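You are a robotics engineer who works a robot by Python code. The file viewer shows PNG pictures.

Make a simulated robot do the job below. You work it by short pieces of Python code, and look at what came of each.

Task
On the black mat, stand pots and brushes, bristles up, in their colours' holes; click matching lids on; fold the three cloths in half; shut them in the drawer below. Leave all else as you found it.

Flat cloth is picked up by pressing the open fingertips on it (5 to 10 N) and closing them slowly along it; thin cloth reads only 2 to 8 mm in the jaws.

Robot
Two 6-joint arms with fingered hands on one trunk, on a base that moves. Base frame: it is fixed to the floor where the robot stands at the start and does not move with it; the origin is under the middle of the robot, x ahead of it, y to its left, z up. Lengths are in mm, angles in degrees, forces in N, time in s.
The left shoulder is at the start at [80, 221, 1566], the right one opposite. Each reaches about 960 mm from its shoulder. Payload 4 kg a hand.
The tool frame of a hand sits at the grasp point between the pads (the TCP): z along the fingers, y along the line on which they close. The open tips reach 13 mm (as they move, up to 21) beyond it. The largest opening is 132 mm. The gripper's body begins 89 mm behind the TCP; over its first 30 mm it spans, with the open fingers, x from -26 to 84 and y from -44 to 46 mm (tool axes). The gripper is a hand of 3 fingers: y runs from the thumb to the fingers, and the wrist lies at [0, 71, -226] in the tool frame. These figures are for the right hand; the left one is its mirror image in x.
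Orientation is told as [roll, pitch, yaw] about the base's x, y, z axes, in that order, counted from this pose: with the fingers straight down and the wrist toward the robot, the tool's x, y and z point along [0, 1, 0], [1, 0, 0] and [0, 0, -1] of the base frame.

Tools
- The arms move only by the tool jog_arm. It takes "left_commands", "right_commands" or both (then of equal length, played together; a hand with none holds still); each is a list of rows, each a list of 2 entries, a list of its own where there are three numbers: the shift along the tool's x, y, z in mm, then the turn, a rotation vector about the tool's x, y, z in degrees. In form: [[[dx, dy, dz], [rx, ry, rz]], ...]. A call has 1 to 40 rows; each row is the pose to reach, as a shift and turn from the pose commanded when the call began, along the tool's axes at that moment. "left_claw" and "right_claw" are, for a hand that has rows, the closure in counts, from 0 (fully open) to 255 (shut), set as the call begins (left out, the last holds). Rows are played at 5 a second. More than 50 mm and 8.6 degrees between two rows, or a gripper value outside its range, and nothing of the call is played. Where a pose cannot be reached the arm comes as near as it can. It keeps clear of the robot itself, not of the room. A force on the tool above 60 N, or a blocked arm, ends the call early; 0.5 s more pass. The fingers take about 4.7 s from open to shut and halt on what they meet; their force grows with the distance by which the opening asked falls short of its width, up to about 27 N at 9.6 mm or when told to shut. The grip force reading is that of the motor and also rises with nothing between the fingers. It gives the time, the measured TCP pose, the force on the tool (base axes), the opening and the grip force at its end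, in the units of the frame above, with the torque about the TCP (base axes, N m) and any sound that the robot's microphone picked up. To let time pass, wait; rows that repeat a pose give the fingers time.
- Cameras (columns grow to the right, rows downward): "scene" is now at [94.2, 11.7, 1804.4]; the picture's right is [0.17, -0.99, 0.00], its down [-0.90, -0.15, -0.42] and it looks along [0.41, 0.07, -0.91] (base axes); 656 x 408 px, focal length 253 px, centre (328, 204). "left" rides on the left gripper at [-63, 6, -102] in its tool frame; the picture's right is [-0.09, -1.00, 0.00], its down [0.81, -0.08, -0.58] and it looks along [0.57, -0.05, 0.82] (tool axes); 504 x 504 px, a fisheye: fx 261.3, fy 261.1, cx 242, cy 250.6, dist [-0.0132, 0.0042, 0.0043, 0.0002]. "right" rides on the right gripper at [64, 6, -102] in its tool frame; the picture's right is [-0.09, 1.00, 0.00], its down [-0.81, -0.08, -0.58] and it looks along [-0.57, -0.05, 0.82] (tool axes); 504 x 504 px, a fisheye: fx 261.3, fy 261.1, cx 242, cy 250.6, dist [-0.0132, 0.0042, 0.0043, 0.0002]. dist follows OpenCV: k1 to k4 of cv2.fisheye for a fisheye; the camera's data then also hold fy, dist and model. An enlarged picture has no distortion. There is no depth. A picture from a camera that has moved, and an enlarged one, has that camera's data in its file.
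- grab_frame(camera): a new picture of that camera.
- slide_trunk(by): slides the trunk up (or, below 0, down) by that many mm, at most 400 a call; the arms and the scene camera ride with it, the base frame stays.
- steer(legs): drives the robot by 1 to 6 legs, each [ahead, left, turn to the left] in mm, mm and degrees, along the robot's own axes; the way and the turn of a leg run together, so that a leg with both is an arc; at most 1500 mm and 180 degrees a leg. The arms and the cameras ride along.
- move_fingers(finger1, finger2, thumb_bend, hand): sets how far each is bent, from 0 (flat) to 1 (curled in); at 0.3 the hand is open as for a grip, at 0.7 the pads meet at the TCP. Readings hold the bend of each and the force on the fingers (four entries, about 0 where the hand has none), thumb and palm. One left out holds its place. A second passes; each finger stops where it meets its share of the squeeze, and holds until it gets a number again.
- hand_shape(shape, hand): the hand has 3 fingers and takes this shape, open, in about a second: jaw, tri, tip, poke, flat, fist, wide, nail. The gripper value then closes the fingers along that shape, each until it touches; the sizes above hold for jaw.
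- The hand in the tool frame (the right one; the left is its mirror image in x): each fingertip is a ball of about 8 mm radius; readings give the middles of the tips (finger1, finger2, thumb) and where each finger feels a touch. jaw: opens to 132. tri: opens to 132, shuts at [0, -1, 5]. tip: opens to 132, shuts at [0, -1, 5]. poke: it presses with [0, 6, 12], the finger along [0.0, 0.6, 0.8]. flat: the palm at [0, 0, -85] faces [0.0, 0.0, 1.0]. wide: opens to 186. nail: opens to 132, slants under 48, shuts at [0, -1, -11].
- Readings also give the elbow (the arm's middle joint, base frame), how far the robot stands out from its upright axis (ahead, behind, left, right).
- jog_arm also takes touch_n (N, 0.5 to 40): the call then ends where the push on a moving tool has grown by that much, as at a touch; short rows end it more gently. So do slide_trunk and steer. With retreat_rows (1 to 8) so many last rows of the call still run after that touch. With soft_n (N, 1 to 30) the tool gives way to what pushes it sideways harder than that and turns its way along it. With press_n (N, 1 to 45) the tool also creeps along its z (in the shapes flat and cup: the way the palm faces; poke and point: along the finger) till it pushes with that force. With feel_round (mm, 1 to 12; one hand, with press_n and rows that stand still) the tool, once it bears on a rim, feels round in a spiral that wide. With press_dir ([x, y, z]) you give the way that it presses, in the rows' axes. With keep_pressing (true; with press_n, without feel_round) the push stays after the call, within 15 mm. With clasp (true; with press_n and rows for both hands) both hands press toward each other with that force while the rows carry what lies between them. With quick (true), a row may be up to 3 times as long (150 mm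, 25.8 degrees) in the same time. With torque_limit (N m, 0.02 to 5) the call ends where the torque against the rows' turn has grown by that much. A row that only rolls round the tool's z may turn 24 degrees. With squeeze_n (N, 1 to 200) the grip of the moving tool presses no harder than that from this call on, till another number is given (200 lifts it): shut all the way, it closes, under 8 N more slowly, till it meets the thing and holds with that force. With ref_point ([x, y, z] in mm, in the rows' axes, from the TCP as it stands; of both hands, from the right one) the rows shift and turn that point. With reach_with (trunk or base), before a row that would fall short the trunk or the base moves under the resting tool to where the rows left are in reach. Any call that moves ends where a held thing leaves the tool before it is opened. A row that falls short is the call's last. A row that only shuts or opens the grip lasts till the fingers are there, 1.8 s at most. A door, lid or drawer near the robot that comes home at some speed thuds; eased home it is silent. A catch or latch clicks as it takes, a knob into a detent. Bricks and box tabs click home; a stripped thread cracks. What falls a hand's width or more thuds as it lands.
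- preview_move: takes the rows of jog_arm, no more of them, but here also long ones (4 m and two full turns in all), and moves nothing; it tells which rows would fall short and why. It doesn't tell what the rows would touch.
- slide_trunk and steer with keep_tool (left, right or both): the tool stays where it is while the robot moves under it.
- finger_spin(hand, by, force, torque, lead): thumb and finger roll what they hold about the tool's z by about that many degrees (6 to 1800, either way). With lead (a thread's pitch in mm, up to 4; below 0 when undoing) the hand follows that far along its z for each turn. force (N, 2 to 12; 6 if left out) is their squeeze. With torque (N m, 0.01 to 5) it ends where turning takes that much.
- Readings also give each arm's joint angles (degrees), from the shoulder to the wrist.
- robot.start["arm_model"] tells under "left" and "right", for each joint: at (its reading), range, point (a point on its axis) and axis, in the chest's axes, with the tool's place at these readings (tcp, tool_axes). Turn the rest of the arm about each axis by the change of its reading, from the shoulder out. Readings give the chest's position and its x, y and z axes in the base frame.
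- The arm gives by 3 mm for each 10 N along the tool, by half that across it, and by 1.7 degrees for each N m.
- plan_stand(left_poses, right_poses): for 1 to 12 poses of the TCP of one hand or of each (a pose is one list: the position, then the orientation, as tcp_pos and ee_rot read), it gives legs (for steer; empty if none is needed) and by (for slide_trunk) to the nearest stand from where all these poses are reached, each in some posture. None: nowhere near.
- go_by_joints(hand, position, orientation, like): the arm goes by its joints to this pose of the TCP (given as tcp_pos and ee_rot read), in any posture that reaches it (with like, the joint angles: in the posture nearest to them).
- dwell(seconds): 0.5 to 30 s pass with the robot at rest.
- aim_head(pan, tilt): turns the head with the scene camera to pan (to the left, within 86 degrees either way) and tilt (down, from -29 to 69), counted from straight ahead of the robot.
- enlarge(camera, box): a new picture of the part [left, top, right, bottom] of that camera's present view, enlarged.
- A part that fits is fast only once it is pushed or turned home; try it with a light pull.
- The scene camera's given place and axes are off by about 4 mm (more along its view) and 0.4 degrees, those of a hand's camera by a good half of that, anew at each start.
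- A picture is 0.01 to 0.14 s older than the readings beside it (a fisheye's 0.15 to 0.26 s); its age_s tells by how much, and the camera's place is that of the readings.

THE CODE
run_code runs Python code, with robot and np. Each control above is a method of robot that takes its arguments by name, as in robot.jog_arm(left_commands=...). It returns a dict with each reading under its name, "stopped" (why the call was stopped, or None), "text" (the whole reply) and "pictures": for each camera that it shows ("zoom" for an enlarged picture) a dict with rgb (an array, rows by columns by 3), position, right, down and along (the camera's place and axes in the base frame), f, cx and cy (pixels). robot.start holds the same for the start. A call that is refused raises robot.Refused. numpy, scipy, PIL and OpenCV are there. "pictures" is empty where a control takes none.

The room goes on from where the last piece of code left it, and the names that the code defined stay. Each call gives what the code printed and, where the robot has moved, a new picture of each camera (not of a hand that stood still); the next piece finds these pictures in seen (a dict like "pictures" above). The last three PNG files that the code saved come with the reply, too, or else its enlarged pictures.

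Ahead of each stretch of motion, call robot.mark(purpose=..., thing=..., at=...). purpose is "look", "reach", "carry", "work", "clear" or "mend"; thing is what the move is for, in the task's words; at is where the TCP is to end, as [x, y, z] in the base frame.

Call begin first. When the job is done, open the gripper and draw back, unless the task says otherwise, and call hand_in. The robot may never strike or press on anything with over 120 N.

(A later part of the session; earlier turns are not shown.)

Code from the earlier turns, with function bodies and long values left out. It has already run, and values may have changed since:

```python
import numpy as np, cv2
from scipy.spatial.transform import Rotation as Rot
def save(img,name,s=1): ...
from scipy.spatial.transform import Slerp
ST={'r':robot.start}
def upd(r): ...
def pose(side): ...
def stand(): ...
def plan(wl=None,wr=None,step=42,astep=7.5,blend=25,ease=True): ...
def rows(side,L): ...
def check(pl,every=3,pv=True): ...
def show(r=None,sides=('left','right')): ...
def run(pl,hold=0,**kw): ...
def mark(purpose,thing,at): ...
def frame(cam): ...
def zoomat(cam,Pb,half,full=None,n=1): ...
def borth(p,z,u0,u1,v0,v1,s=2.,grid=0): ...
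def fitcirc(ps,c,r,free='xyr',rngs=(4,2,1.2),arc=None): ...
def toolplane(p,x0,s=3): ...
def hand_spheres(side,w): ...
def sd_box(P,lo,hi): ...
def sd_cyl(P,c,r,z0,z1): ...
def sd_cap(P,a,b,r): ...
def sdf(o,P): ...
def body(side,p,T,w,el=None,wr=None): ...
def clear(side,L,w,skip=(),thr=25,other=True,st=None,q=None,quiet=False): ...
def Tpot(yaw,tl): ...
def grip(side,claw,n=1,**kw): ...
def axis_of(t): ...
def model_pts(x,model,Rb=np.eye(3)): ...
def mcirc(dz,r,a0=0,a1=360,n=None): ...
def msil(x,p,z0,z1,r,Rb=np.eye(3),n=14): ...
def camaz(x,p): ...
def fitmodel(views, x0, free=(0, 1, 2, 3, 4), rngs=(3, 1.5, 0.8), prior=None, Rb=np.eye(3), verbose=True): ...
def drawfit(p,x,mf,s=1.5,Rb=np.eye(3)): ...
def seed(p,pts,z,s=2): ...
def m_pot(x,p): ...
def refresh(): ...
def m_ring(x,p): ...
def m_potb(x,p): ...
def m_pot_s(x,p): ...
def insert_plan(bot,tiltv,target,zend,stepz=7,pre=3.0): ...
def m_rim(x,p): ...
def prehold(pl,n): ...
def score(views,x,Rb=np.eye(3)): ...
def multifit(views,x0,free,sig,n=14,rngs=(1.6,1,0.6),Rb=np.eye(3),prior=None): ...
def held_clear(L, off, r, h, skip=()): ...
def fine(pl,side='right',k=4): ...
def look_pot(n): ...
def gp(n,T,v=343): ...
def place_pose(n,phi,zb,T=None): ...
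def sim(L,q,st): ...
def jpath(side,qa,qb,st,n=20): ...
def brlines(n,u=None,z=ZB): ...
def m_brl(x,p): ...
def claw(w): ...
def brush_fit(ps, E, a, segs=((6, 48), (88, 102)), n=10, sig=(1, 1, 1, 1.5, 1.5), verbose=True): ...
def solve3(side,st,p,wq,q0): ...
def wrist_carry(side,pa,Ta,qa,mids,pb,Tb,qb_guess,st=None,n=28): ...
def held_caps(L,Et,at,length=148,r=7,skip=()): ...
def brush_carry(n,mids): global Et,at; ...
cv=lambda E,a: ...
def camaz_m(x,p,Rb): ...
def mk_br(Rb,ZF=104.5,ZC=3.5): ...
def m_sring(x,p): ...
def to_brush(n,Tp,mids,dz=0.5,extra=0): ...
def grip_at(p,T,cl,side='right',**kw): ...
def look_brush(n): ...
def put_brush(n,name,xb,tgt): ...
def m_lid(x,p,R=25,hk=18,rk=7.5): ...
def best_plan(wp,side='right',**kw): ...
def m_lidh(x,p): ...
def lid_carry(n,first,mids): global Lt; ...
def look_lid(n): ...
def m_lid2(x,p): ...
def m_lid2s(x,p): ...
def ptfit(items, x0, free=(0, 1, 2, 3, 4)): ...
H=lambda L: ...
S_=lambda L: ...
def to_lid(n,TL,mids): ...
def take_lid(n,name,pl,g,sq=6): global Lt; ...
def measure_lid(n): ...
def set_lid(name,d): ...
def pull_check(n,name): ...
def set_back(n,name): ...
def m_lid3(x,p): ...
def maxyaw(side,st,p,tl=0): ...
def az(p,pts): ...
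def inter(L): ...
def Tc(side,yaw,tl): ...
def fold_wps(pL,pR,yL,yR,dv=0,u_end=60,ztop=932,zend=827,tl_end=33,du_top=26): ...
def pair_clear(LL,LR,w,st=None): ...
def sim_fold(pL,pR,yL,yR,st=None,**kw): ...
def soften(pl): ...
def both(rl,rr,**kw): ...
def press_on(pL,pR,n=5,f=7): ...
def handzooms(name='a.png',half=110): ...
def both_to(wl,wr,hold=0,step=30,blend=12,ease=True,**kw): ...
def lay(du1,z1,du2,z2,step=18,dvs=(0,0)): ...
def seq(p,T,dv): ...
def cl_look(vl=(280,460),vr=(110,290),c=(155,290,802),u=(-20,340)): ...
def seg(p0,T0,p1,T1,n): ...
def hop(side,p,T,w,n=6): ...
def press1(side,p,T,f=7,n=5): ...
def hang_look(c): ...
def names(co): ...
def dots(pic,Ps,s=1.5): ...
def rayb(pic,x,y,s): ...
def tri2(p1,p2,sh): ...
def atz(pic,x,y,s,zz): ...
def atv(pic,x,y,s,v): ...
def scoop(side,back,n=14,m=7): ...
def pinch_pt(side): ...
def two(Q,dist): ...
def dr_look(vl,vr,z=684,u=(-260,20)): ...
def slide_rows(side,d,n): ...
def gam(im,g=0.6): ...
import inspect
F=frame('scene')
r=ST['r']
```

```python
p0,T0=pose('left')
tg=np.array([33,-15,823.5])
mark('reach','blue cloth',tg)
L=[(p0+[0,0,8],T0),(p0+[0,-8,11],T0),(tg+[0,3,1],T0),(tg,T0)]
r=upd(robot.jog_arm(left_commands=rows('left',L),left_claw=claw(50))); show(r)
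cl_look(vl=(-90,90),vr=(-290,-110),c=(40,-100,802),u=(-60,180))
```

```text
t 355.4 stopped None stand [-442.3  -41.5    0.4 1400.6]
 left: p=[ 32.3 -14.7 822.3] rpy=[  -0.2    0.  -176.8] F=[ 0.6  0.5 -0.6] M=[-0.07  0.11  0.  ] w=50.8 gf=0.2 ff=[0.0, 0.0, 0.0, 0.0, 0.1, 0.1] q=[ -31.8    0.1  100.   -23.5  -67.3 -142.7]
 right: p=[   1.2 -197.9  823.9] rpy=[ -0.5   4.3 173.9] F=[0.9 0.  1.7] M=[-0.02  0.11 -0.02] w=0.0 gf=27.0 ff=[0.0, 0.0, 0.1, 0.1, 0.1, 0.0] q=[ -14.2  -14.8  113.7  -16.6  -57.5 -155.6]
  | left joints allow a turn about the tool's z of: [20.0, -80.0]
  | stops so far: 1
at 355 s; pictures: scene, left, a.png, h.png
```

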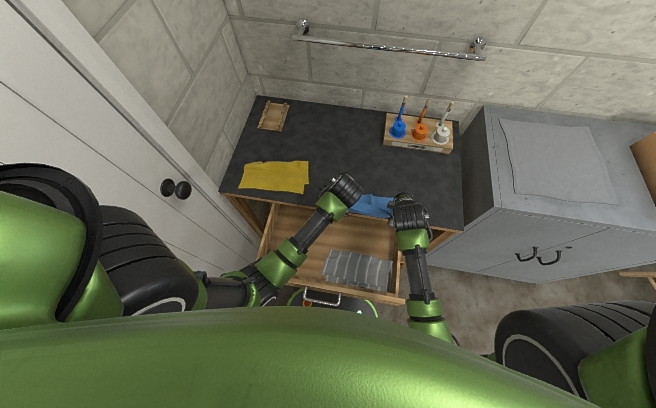

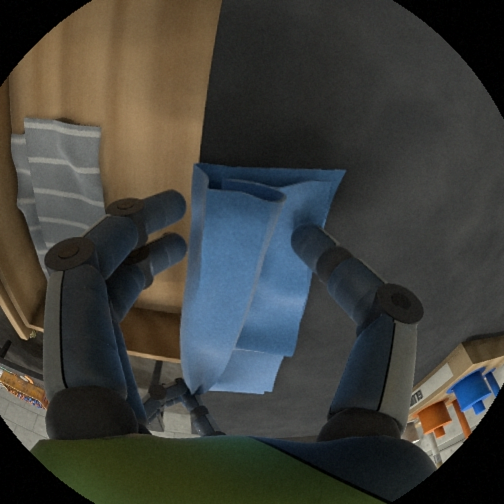

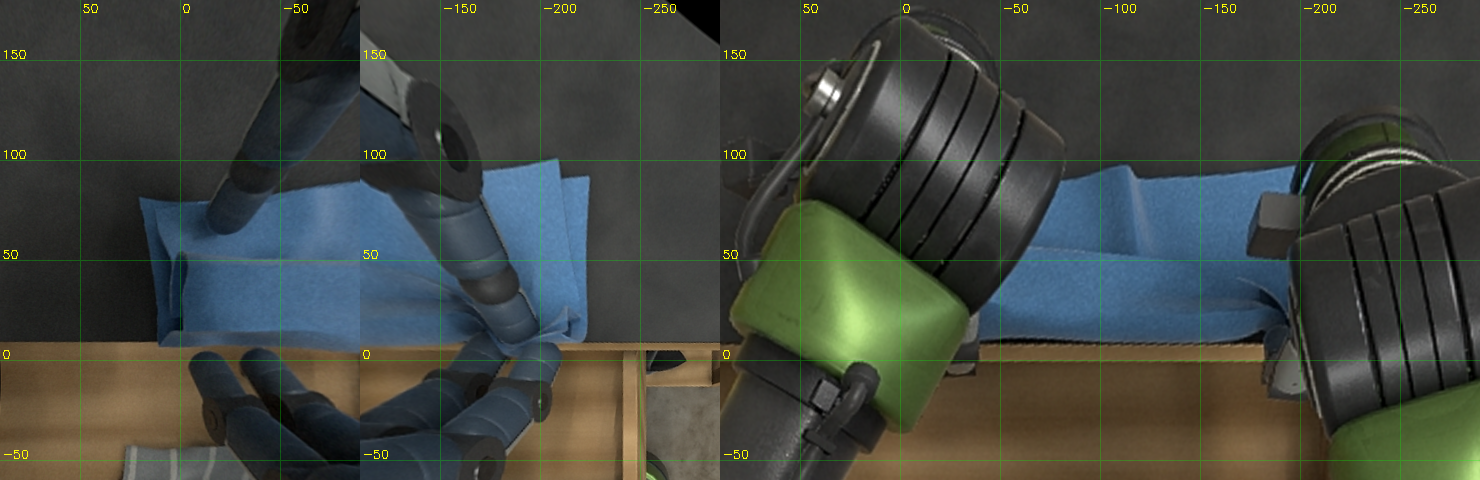

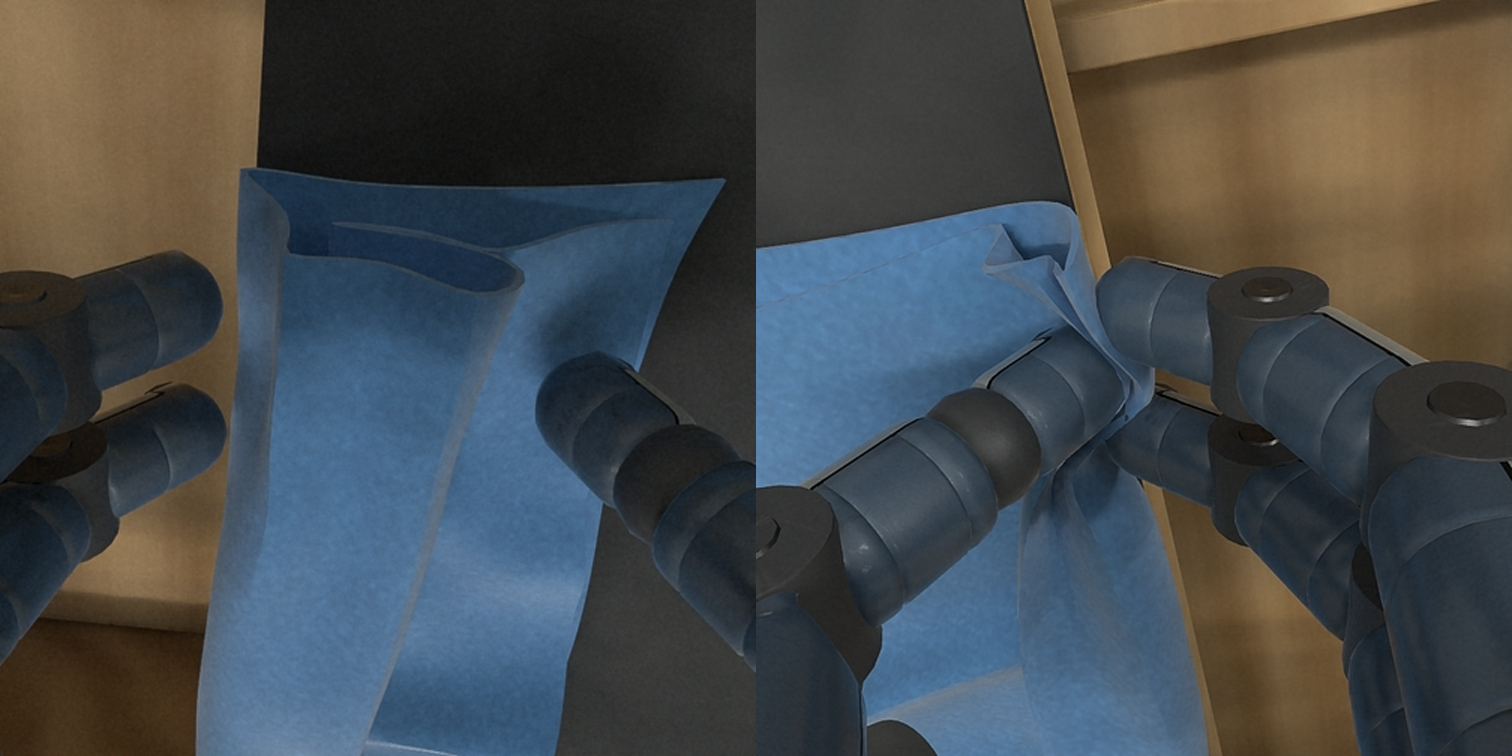

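```python
p0,T0=pose('left')
mark('reach','blue cloth',[12,-15,822])
us=[0,-1,-3.5,-6.5,-9.5,-12.5,-15.5,-18,-20,-20,-20,-20,-20]
zs=[-5,-5,-5,-5,-4.5,-4,-3,-2,-1.5,-1.5,-1.5,-1.5,-1.5]
L=[(p0+[a,0,b],T0) for a,b in zip(us,zs)]
r=upd(robot.jog_arm(left_commands=rows('left',L),left_claw=255)); show(r); print(r['left_fingertips'])
cl_look(vl=(-90,90),vr=(-290,-110),c=(40,-100,802),u=(-60,180))
```

```text
t 358.3 stopped None stand [-442.5  -41.4    0.4 1400.7]
 left: p=[ 12.6 -14.3 821.2] rpy=[  -0.1    0.  -176.8] F=[1.1 0.2 1.5] M=[-0.08  0.08  0.01] w=0.0 gf=27.2 ff=[0.0, 0.1, 0.1, 0.0, 0.0, 0.0] q=[ -33.3   -2.5  102.6  -24.3  -67.9 -141.2]
 right: p=[   1.3 -197.8  823.9] rpy=[ -0.5   4.3 173.9] F=[0.8 0.2 1.8] M=[ 0.03  0.1  -0.01] w=0.0 gf=27.2 ff=[0.0, 0.0, 0.0, 0.0, 0.0, 0.1] q=[ -14.2  -14.8  113.7  -16.6  -57.5 -155.6]
  | left joints allow a turn about the tool's z of: [20.0, -80.0]
  | stops so far: 1
[[-12.2, 6.2, 6.4], [12.4, 3.9, 4.6], [0.7, -10.6, 4.3]]
at 358 s; pictures: scene, left, a.png, h.png
```

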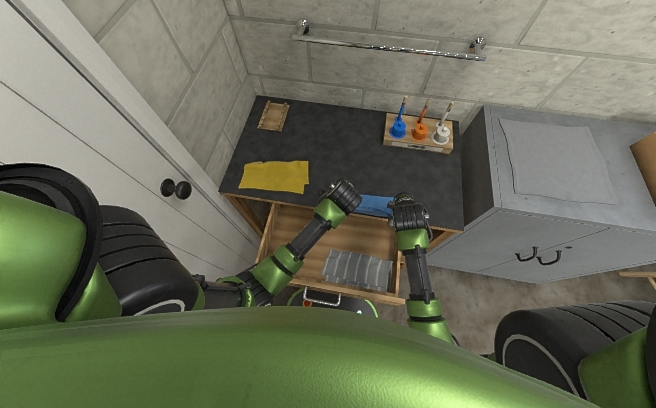

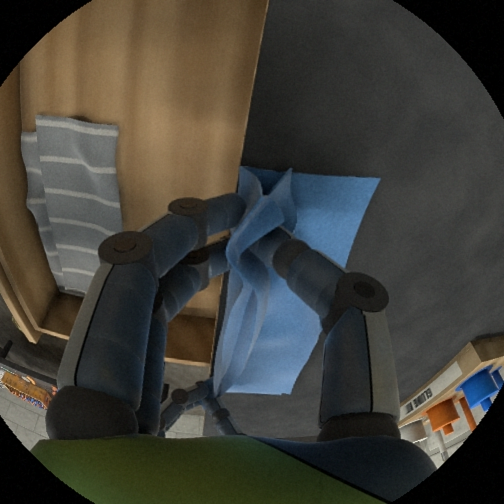

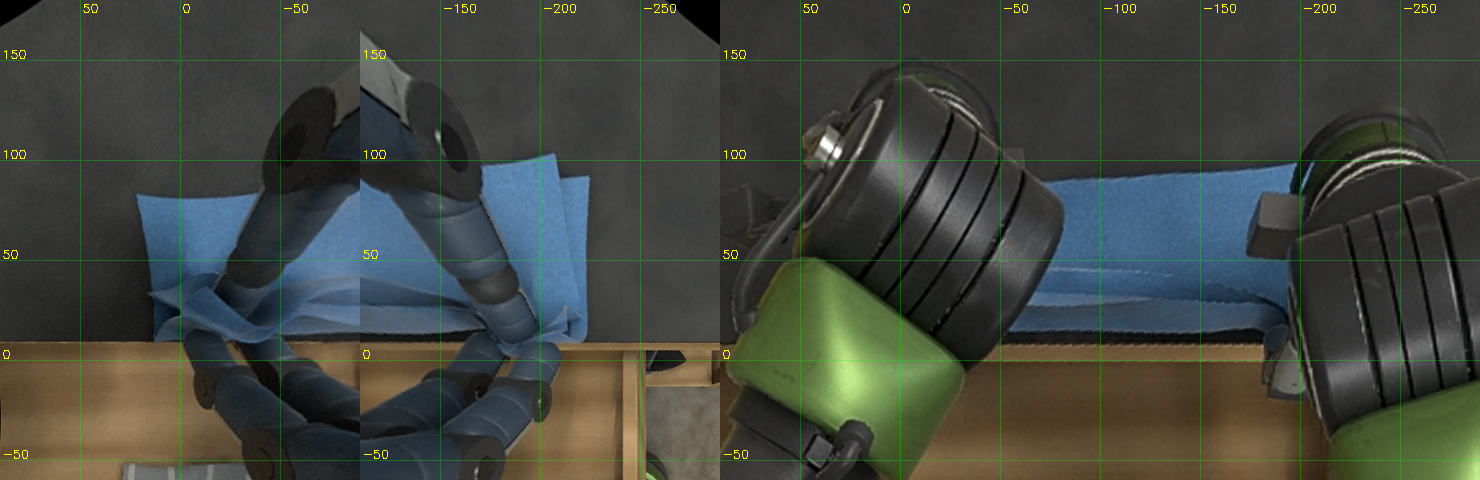

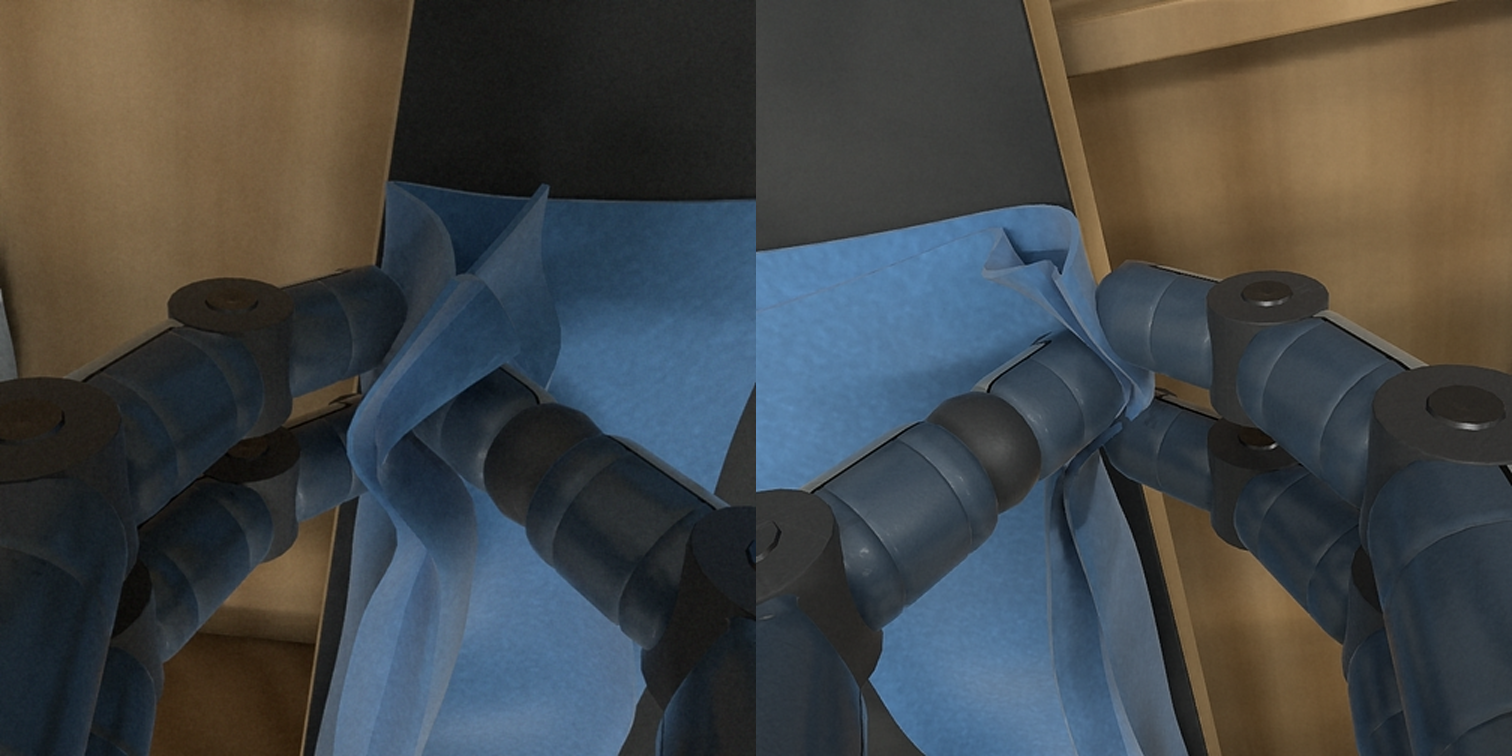

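```python
(pl_,yl),(pr_,yr)=pinch_pt('left'),pinch_pt('right'); print(pl_,yl,pr_,yr)
TL=Tc('left',178,10); TR=Tc('right',176,6)
Q=[(40,-106,880),(95,-106,922),(205,-106,924),(208,-106,900),(172,-106,856),(135,-106,830),(110,-106,820)]
wl,wr=two(Q,183)
wl=[(p+[6,0,0],T) for p,T in wl]; wr=[(p+[-3,0,1],T) for p,T in wr]
pl=soften(plan(wl=wl,wr=wr,step=26,blend=20))
print(len(pl['left']))
check(pl,3)
clear('left',pl['left'],0,skip=('mat',)); clear('right',pl['right'],0,skip=('mat',)); pair_clear(pl['left'],pl['right'],0)
for a,b in zip(pl['left'],pl['right']): print(a[0].round(0),b[0].round(0),np.linalg.norm(a[0]-b[0]).round(0))
```

```text
[ 15.4 -14.2 817.2] -2.775 [   5.6 -198.2  820.2] -4.1
18
left 18 rows
  0 p=[ 18.9 -14.4 833.2] e= 0.0 dq=   1 q=[ -33.2   -2.4  103.9  -25.   -67.4 -141.7] el=[-347.9  167.1 1024.9] wr=[ -59.7  -18.4 1056.1]
  3 p=[ 60.9 -14.6 893. ] e= 0.0 dq=   2 q=[ -32.     0.1  109.   -27.1  -66.8 -145.2] el=[-333.6  158.9 1026.3] wr=[ -47.9  -17.  1102.8]
  6 p=[126.4 -14.6 922. ] e= 0.0 dq=   4 q=[ -27.4    9.6  102.4  -23.4  -67.7 -150.8] el=[-277.2  133.6 1038. ] wr=[  17.6  -17.  1131.9]
  9 p=[199.9 -14.6 920.9] e= 0.0 dq=   5 q=[ -23.6   19.5   88.5  -21.2  -62.5 -152.8] el=[-218.5  115.7 1060.6] wr=[  91.1  -17.  1130.8]
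 12 p=[178.4 -14.6 860.5] e= 0.0 dq=   3 q=[ -24.6   15.2   84.6  -23.9  -55.3 -148. ] el=[-243.6  123.9 1049.4] wr=[  69.6  -17.  1070.4]
 15 p=[122.4 -14.6 823.2] e= 0.0 dq=   2 q=[ -27.7    7.    89.1  -27.4  -53.4 -142.7] el=[-292.2  140.8 1033.8] wr=[  13.6  -17.  1033.1]
 17 p=[113.3 -14.6 819.5] e= 0.0 dq=   0 q=[ -28.3    5.8   90.   -28.   -53.4 -141.9] el=[-299.7  143.8 1032. ] wr=[   4.5  -17.  1029.4]
right 18 rows
  0 p=[   7.8 -197.7  835.7] e= 0.0 dq=   1 q=[ -13.8  -13.6  114.4  -15.8  -58.9 -156.9] el=[-413.2 -275.2 1027.3] wr=[ -80.7 -190.8 1054.8]
  3 p=[  51.1 -197.2  894.4] e= 0.0 dq=   3 q=[ -12.    -6.4  117.4  -12.4  -66.7 -163.2] el=[-367.8 -263.6 1023.9] wr=[ -42.7 -192.3 1111.4]
  6 p=[ 116.6 -197.2  923.1] e= 0.0 dq=   4 q=[  -9.9    4.4  110.5  -10.6  -70.2 -166. ] el=[-297.9 -250.7 1030. ] wr=[  22.8 -192.3 1140.1]
  9 p=[ 189.9 -197.2  921.8] e= 0.0 dq=   5 q=[  -8.3   14.9   96.6   -9.6  -66.5 -167. ] el=[-232.1 -242.5 1048.4] wr=[  96.1 -192.3 1138.8]
 12 p=[ 167.9 -197.2  861.4] e= 0.0 dq=   3 q=[  -8.7    9.9   93.1  -10.7  -58.2 -164.8] el=[-263.2 -246.5 1038. ] wr=[  74.2 -192.3 1078.4]
 15 p=[ 112.1 -197.2  824.2] e= 0.0 dq=   3 q=[ -10.     1.    97.7  -12.4  -54.3 -162.3] el=[-319.8 -254.6 1026.6] wr=[  18.3 -192.3 1041.2]
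 17 p=[ 102.9 -197.2  820.6] e= 0.0 dq=   0 q=[ -10.3   -0.4   98.6  -12.7  -53.9 -161.9] el=[-328.8 -256.1 1025.6] wr=[   9.2 -192.3 1037.6]
every row is in reach
left fingertips at the last pose, as now bent (base frame): [[646.0, 222.0, 812.0], [653.0, 199.0, 813.0], [664.0, 215.0, 817.0]]
right fingertips at the last pose, as now bent (base frame): [[681.0, 20.0, 815.0], [678.0, 44.0, 816.0], [692.0, 34.0, 817.0]]
 left n=18 ikerr=0.0 qmin=[ -33.   -3.   84.  -28.  -69. -153.] qmax=[ -23.   20.  109.  -21.  -53. -142.] dq=5 {}
 right n=18 ikerr=0.0 qmin=[ -14.  -14.   92.  -16.  -70. -167.] qmax=[  -8.   15.  118.  -10.  -54. -157.] dq=5 {}
 pair (np.float64(45.6), 'wrist', 'wrist', 0)
[ 19. -14. 833.] [   8. -198.  836.] 184.0
[ 30. -14. 855.] [  20. -197.  857.] 183.0
[ 43. -15. 876.] [  33. -197.  878.] 183.0
[ 61. -15. 893.] [  51. -197.  894.] 183.0
[ 80. -15. 908.] [  71. -197.  909.] 183.0
[102. -15. 919.] [  92. -197.  921.] 183.0
[126. -15. 922.] [ 117. -197.  923.] 183.0
[151. -15. 922.] [ 141. -197.  924.] 183.0
[176. -15. 923.] [ 166. -197.  924.] 183.0
[200. -15. 921.] [ 190. -197.  922.] 183.0
[207. -15. 900.] [ 197. -197.  901.] 183.0
[195. -15. 879.] [ 184. -197.  880.] 183.0
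[178. -15. 860.] [ 168. -197.  861.] 183.0
[160. -15. 845.] [ 149. -197.  846.] 183.0
[139. -15. 831.] [ 129. -197.  832.] 183.0
[122. -15. 823.] [ 112. -197.  824.] 183.0
[116. -15. 821.] [ 106. -197.  822.] 183.0
[113. -15. 820.] [ 103. -197.  821.] 183.0
at 358 s; pictures: scene
```

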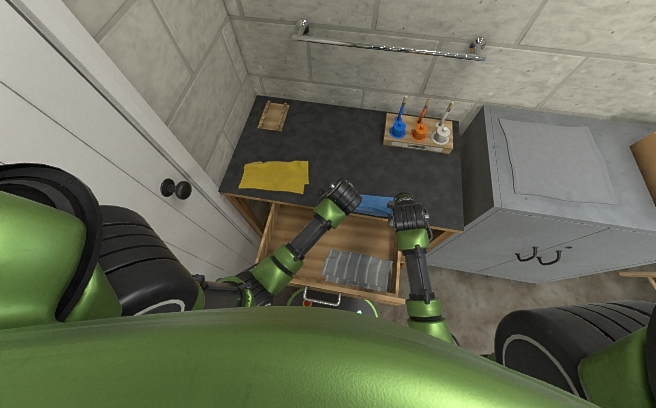

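```python
Q=[(40,-106,884),(95,-106,930),(170,-106,934),(206,-106,926)]
wl,wr=two(Q,183)
wl=[(p+[6,0,0],T) for p,T in wl]; wr=[(p+[-3,0,1],T) for p,T in wr]
pl=soften(plan(wl=wl,wr=wr,step=26,blend=20))
mark('mend','blue cloth',wl[-1][0])
r=run(pl); show(r)
hang_look((206,-106,880))
```

```text
t 361.3 stopped None stand [-440.3  -41.4    0.4 1400.6]
 left: p=[209.1 -14.6 925.1] rpy=[   0.4    9.8 -178.1] F=[-0.9  0.5 -0.4] M=[-0.1  -0.15 -0.02] w=0.0 gf=27.0 ff=[0.1, 0.0, 0.1, 0.0, 0.0, 0.0] q=[ -23.3   20.5   88.2  -20.8  -63.  -153.4]
 right: p=[ 198.9 -196.3  926. ] rpy=[  0.    6.  176.1] F=[-0.1  0.5  0. ] M=[-0.07 -0.   -0.01] w=0.0 gf=26.9 ff=[0.0, 0.1, 0.0, 0.0, 0.0, 0.1] q=[  -8.4   15.9   96.3   -9.9  -67.1 -167.2]
  | left joints allow a turn about the tool's z of: [10.0, -100.0]
  | right joints allow a turn about the tool's z of: [100.0, 0.0]
  | stops so far: 1
t 361.3 stopped None stand [-440.3  -41.4    0.4 1400.6]
 left: p=[209.1 -14.6 925.1] rpy=[   0.4    9.8 -178.1] F=[-0.9  0.5 -0.4] M=[-0.1  -0.15 -0.02] w=0.0 gf=27.0 ff=[0.1, 0.0, 0.1, 0.0, 0.0, 0.0] q=[ -23.3   20.5   88.2  -20.8  -63.  -153.4]
 right: p=[ 198.9 -196.3  926. ] rpy=[  0.    6.  176.1] F=[-0.1  0.5  0. ] M=[-0.07 -0.   -0.01] w=0.0 gf=26.9 ff=[0.0, 0.1, 0.0, 0.0, 0.0, 0.1] q=[  -8.4   15.9   96.3   -9.9  -67.1 -167.2]
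  | left joints allow a turn about the tool's z of: [10.0, -100.0]
  | right joints allow a turn about the tool's z of: [100.0, 0.0]
  | stops so far: 1
at 362 s; pictures: scene, right, left, a.png, h.png
```

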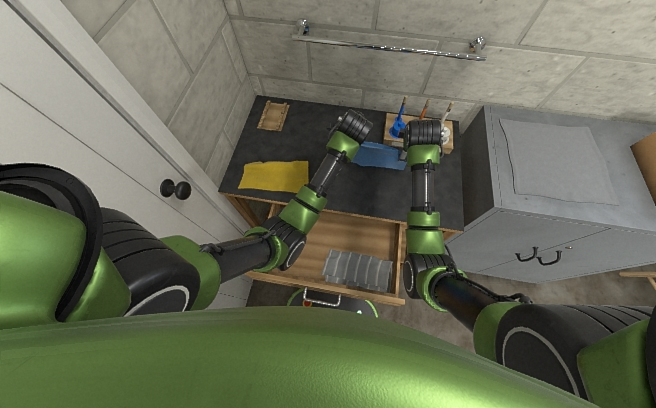

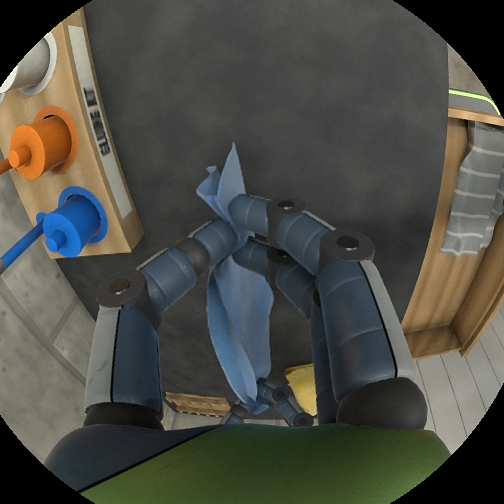

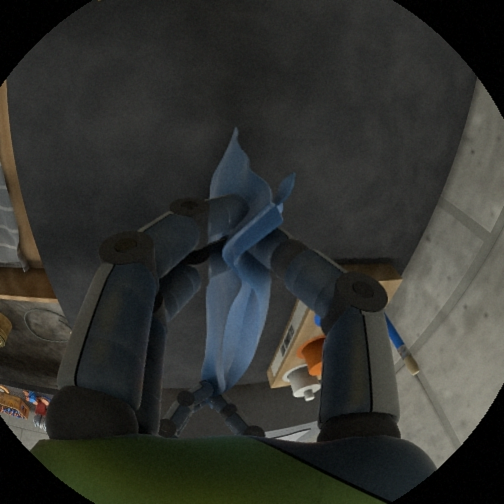

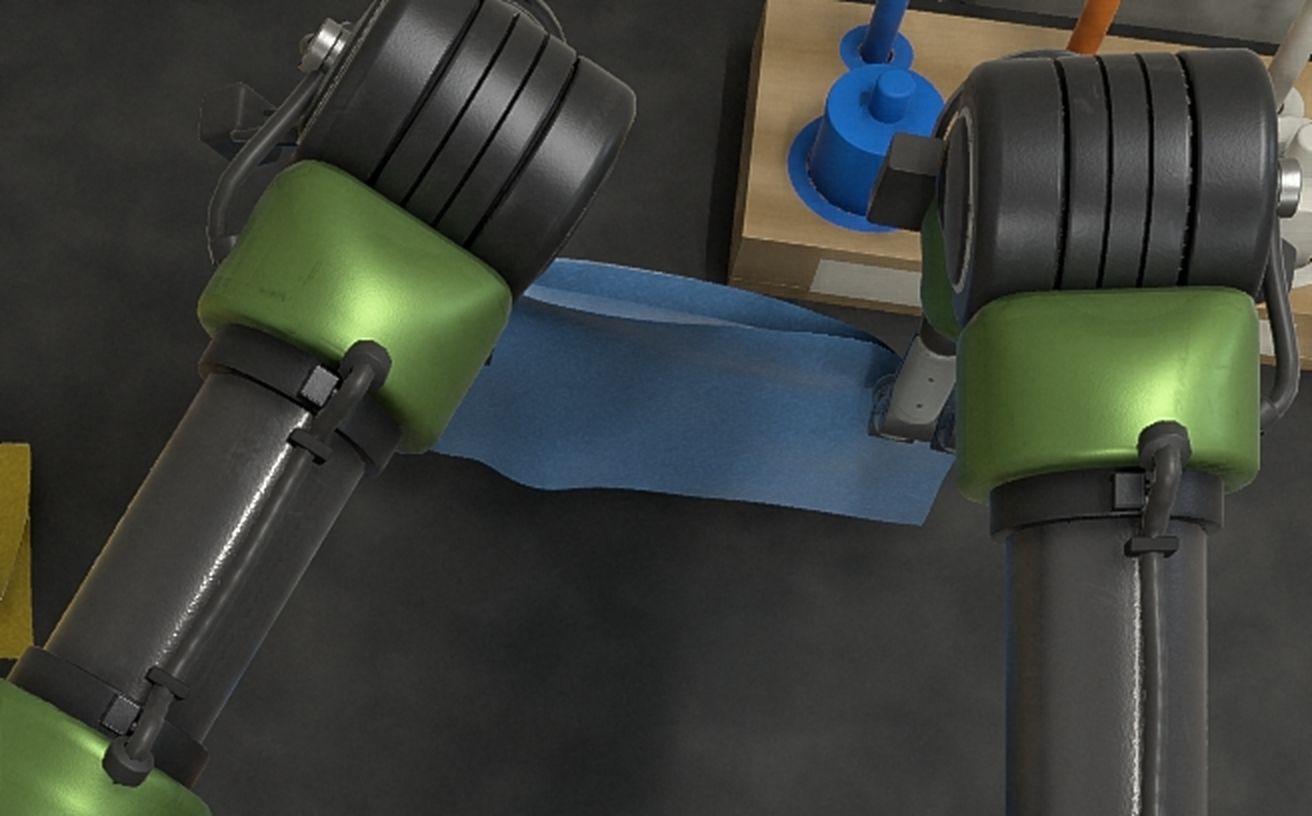

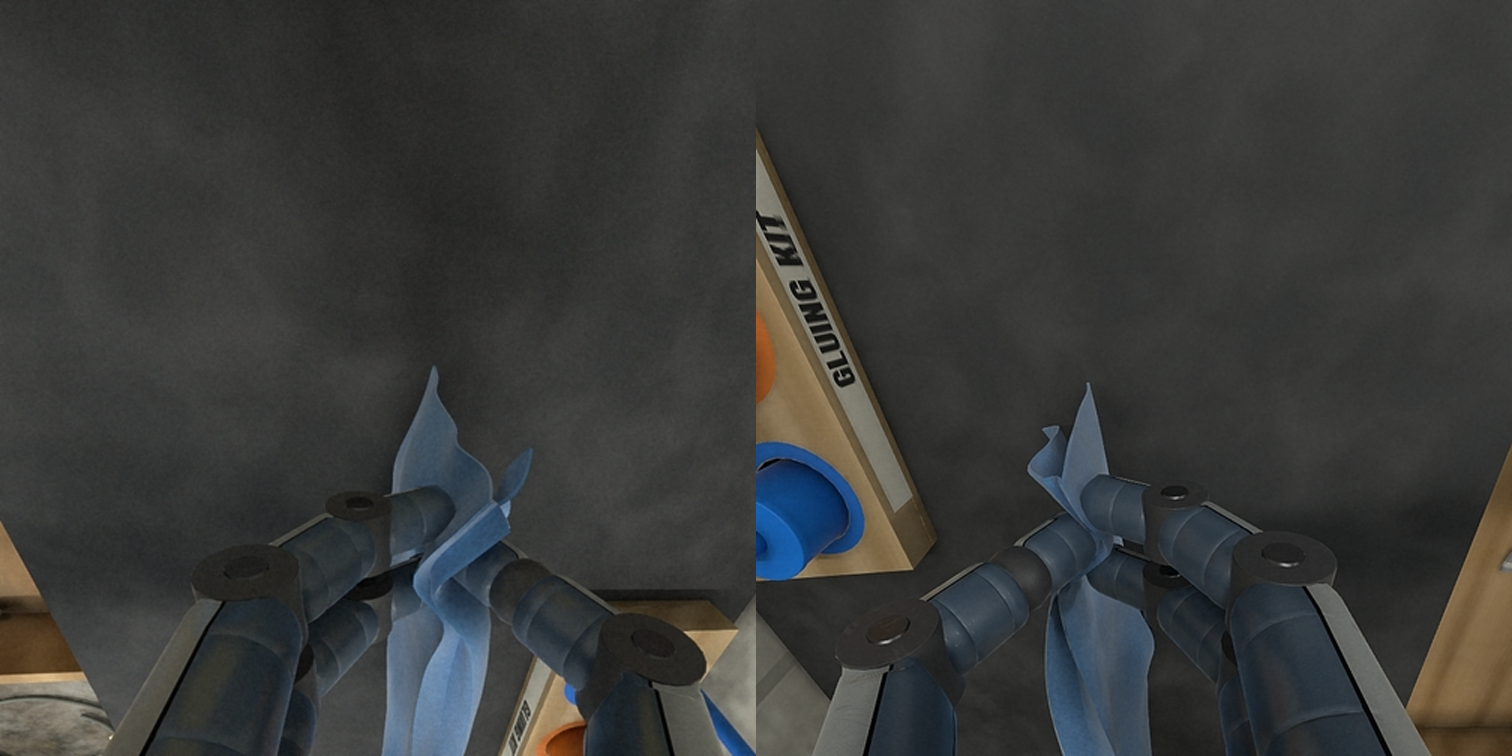

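```python
Q=[(204,-106,900),(172,-106,858),(135,-106,831),(108,-106,820)]
wl,wr=two(Q,184)
wl=[(p+[6,0,0],T) for p,T in wl]; wr=[(p+[-3,0,1],T) for p,T in wr]
pl=soften(plan(wl=wl,wr=wr,step=20,blend=20))
mark('mend','blue cloth',wl[-1][0])
r=run(pl)
cl_look(vl=(-90,90),vr=(-290,-110),c=(140,-100,802),u=(20,260))
```

```text
t 364.0 stopped None stand [-441.5  -41.4    0.4 1400.7]
 left: p=[112.1 -14.9 819.5] rpy=[   0.3   10.5 -178.1] F=[1.8 0.4 1.6] M=[-0.12 -0.08 -0.04] w=0.0 gf=27.1 ff=[0.0, 0.0, 0.1, 0.0, 0.0, 0.1] q=[ -28.7    5.    91.1  -28.8  -53.3 -141.3]
 right: p=[ 101.6 -197.5  820.6] rpy=[ -0.6   5.9 176. ] F=[1.  0.3 0.9] M=[0.07 0.05 0.02] w=0.0 gf=27.1 ff=[0.1, 0.0, 0.0, 0.0, 0.0, 0.0] q=[ -10.2   -1.    99.6  -12.3  -54.  -162.2]
  | left joints allow a turn about the tool's z of: [20.0, -110.0]
  | right joints allow a turn about the tool's z of: [110.0, 0.0]
  | stops so far: 1
at 364 s; pictures: scene, right, left, a.png, h.png
```

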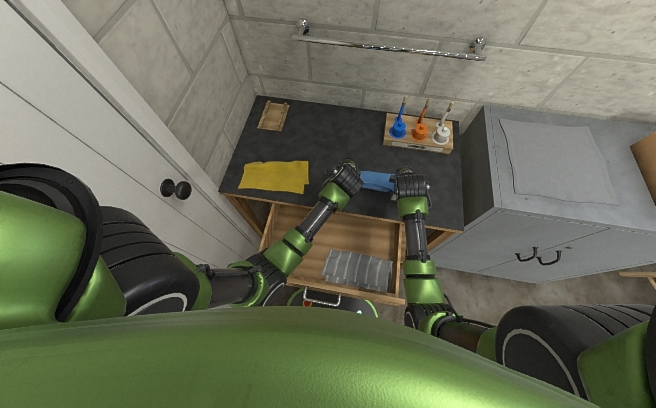

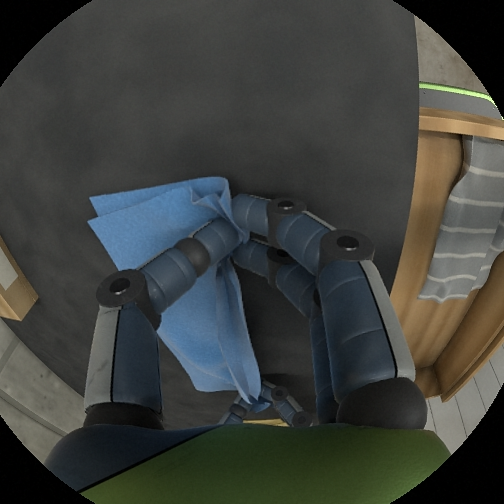

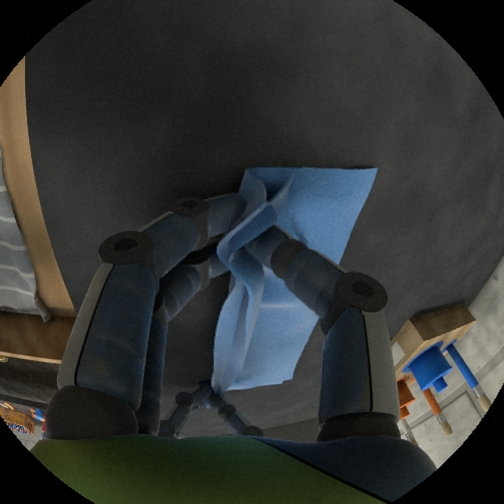

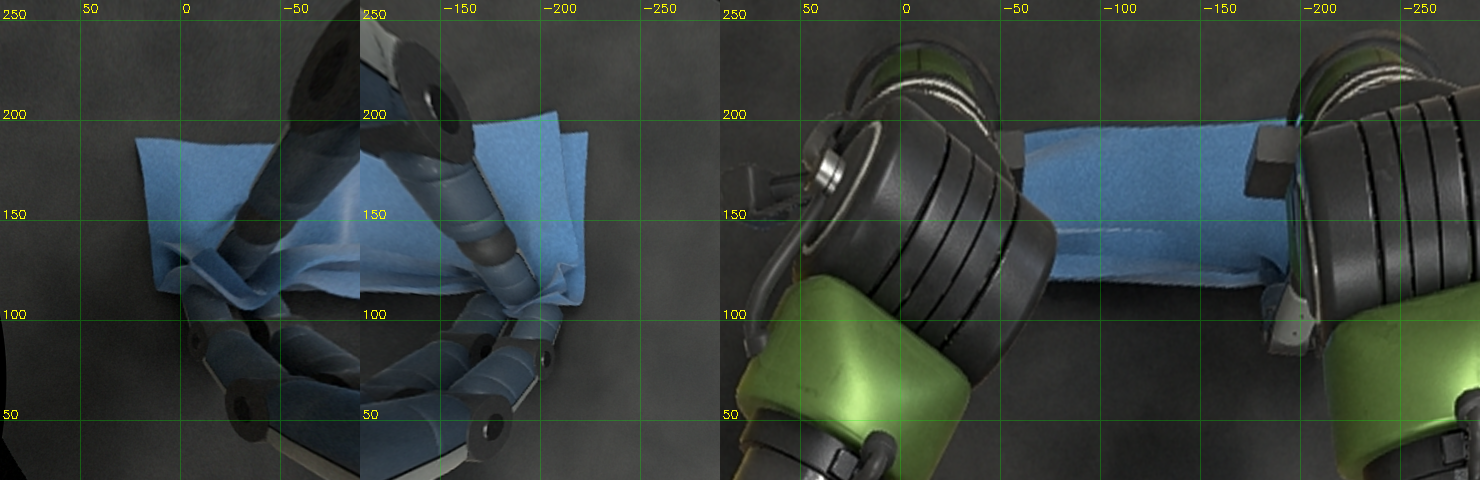

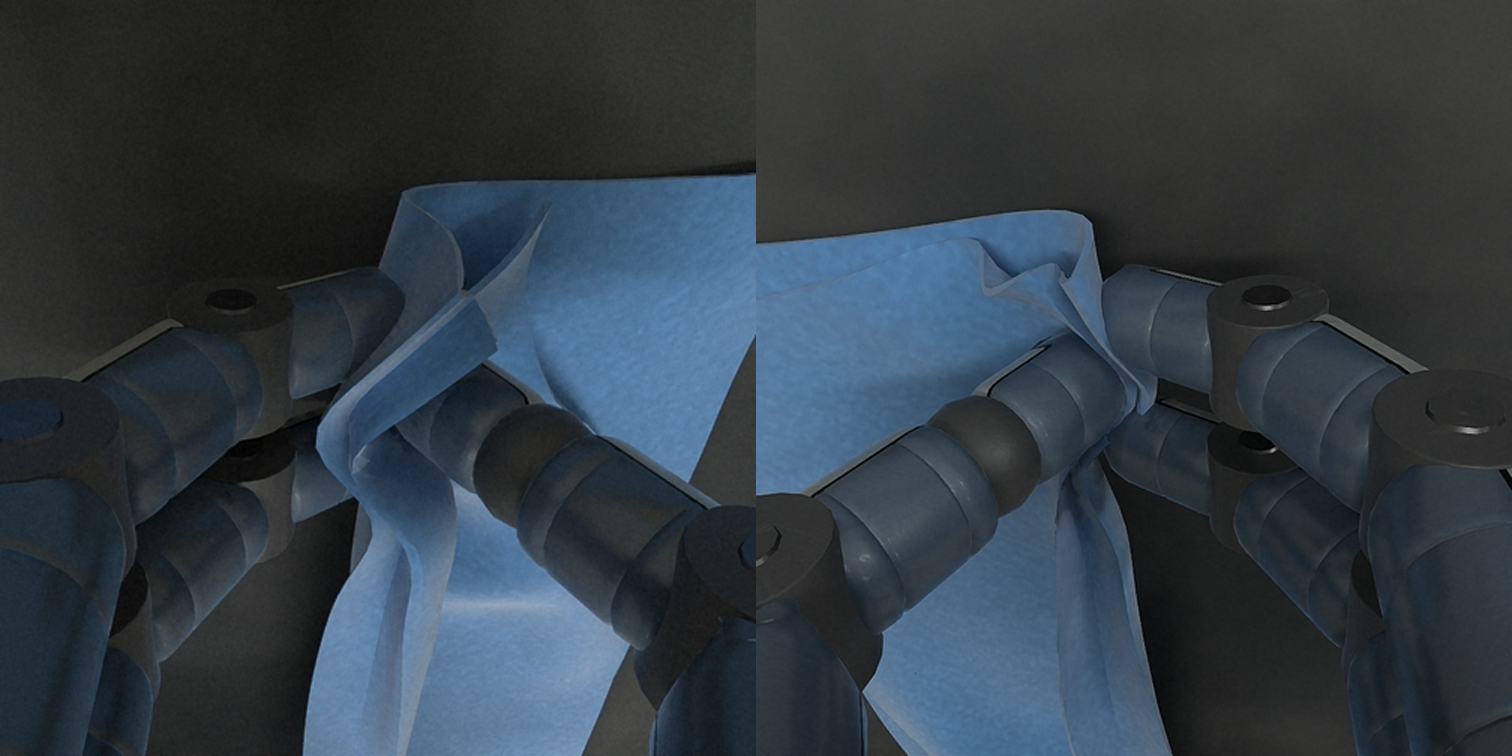

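```python
p0,T0=pose('left'); T1=Tc('left',178,0)
sl=Slerp([0,1],Rot.from_matrix([T0,T1]))
us=[-1,-4,-9,-16,-25,-35,-46,-56,-64,-68]
zs=[0,1,3,5,6,6,6,5,5,5]
L=[(p0+[a,0,b],sl(min(1,i/7)).as_matrix()) for i,(a,b) in enumerate(zip(us,zs))]
mark('mend','blue cloth',L[-1][0])
r=upd(robot.jog_arm(left_commands=rows('left',L),left_claw=claw(44))); show(r)
cl_look(vl=(-90,90),vr=(-290,-110),c=(140,-100,802),u=(0,240))
```

```text
t 366.4 stopped None stand [-441.8  -41.3    0.4 1400.6]
 left: p=[ 43.6 -14.7 824.3] rpy=[   0.2   -0.4 -178. ] F=[ 0.9  0.2 -0.1] M=[-0.02  0.13  0.01] w=43.9 gf=0.1 ff=[0.1, 0.0, 0.0, 0.0, 0.0, 0.1] q=[ -30.5    1.5   98.9  -21.5  -66.7 -145.3]
 right: p=[ 101.6 -197.5  820.6] rpy=[ -0.5   5.9 176. ] F=[1.1 0.1 1.2] M=[0.05 0.1  0.  ] w=0.0 gf=26.6 ff=[0.0, 0.0, 0.1, 0.0, 0.1, 0.1] q=[ -10.2   -1.    99.5  -12.3  -54.1 -162.2]
  | left joints allow a turn about the tool's z of: [20.0, -80.0]
  | stops so far: 1
at 367 s; pictures: scene, left, a.png, h.png
```

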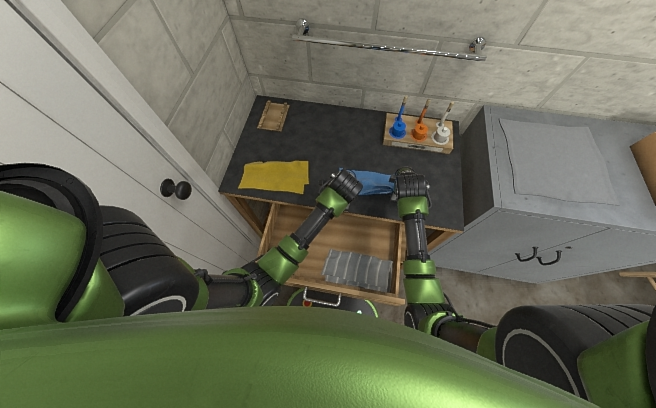

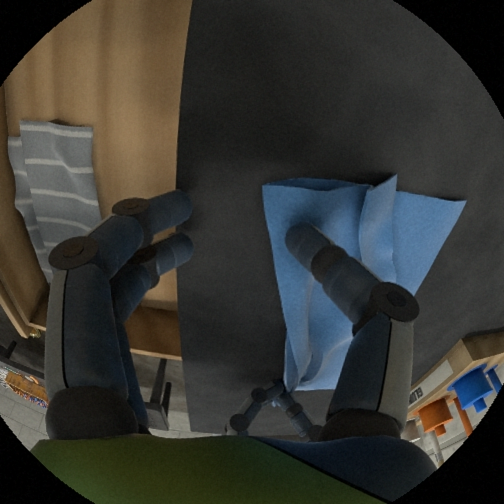

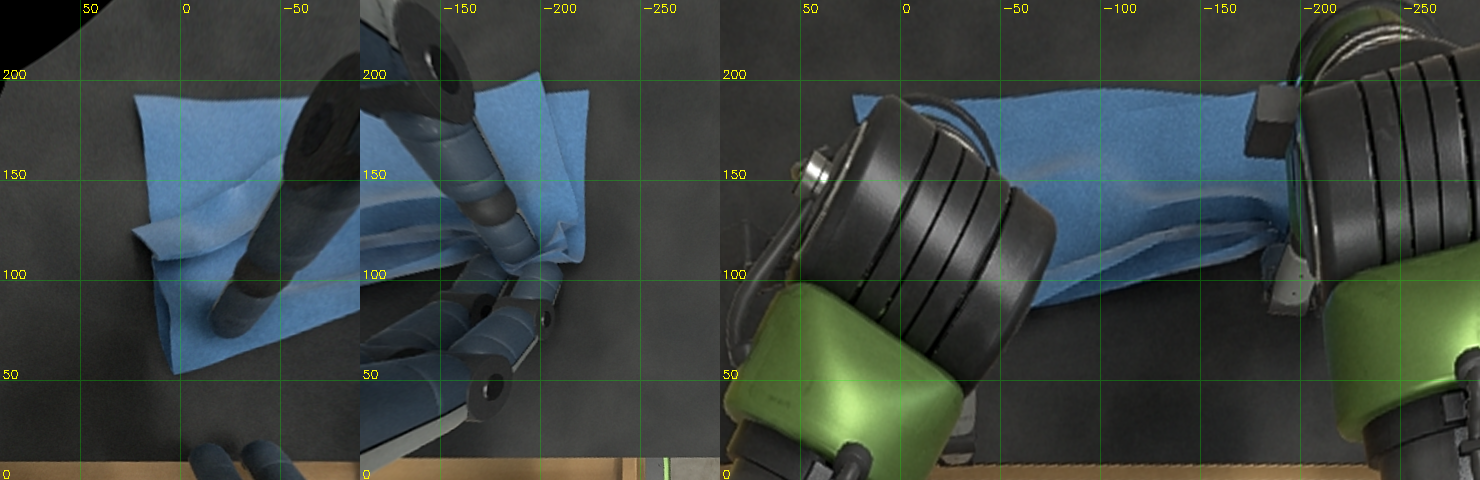

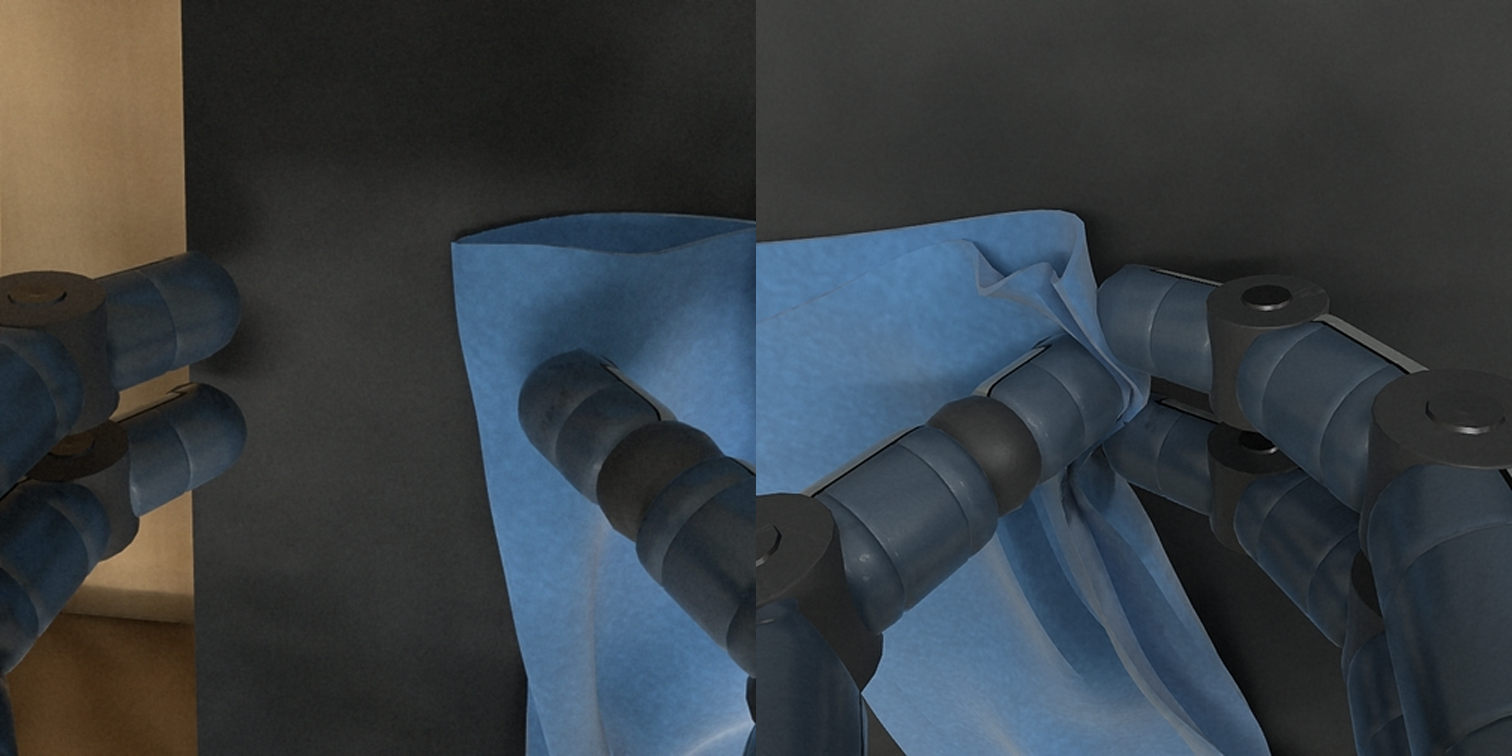

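```python
F=frame('left'); z=zoomat('left',(130,-10,803),75,F,1); save(z['rgb'],'a.png',2)
save(borth(z,804,60,210,-90,50,5.0,10),'b.png')
F=frame('right'); z2=zoomat('right',(140,-30,803),45,F,1); save(z2['rgb'],'c.png',2)
```

```text
at 367 s; pictures: a.png, b.png, c.png
```

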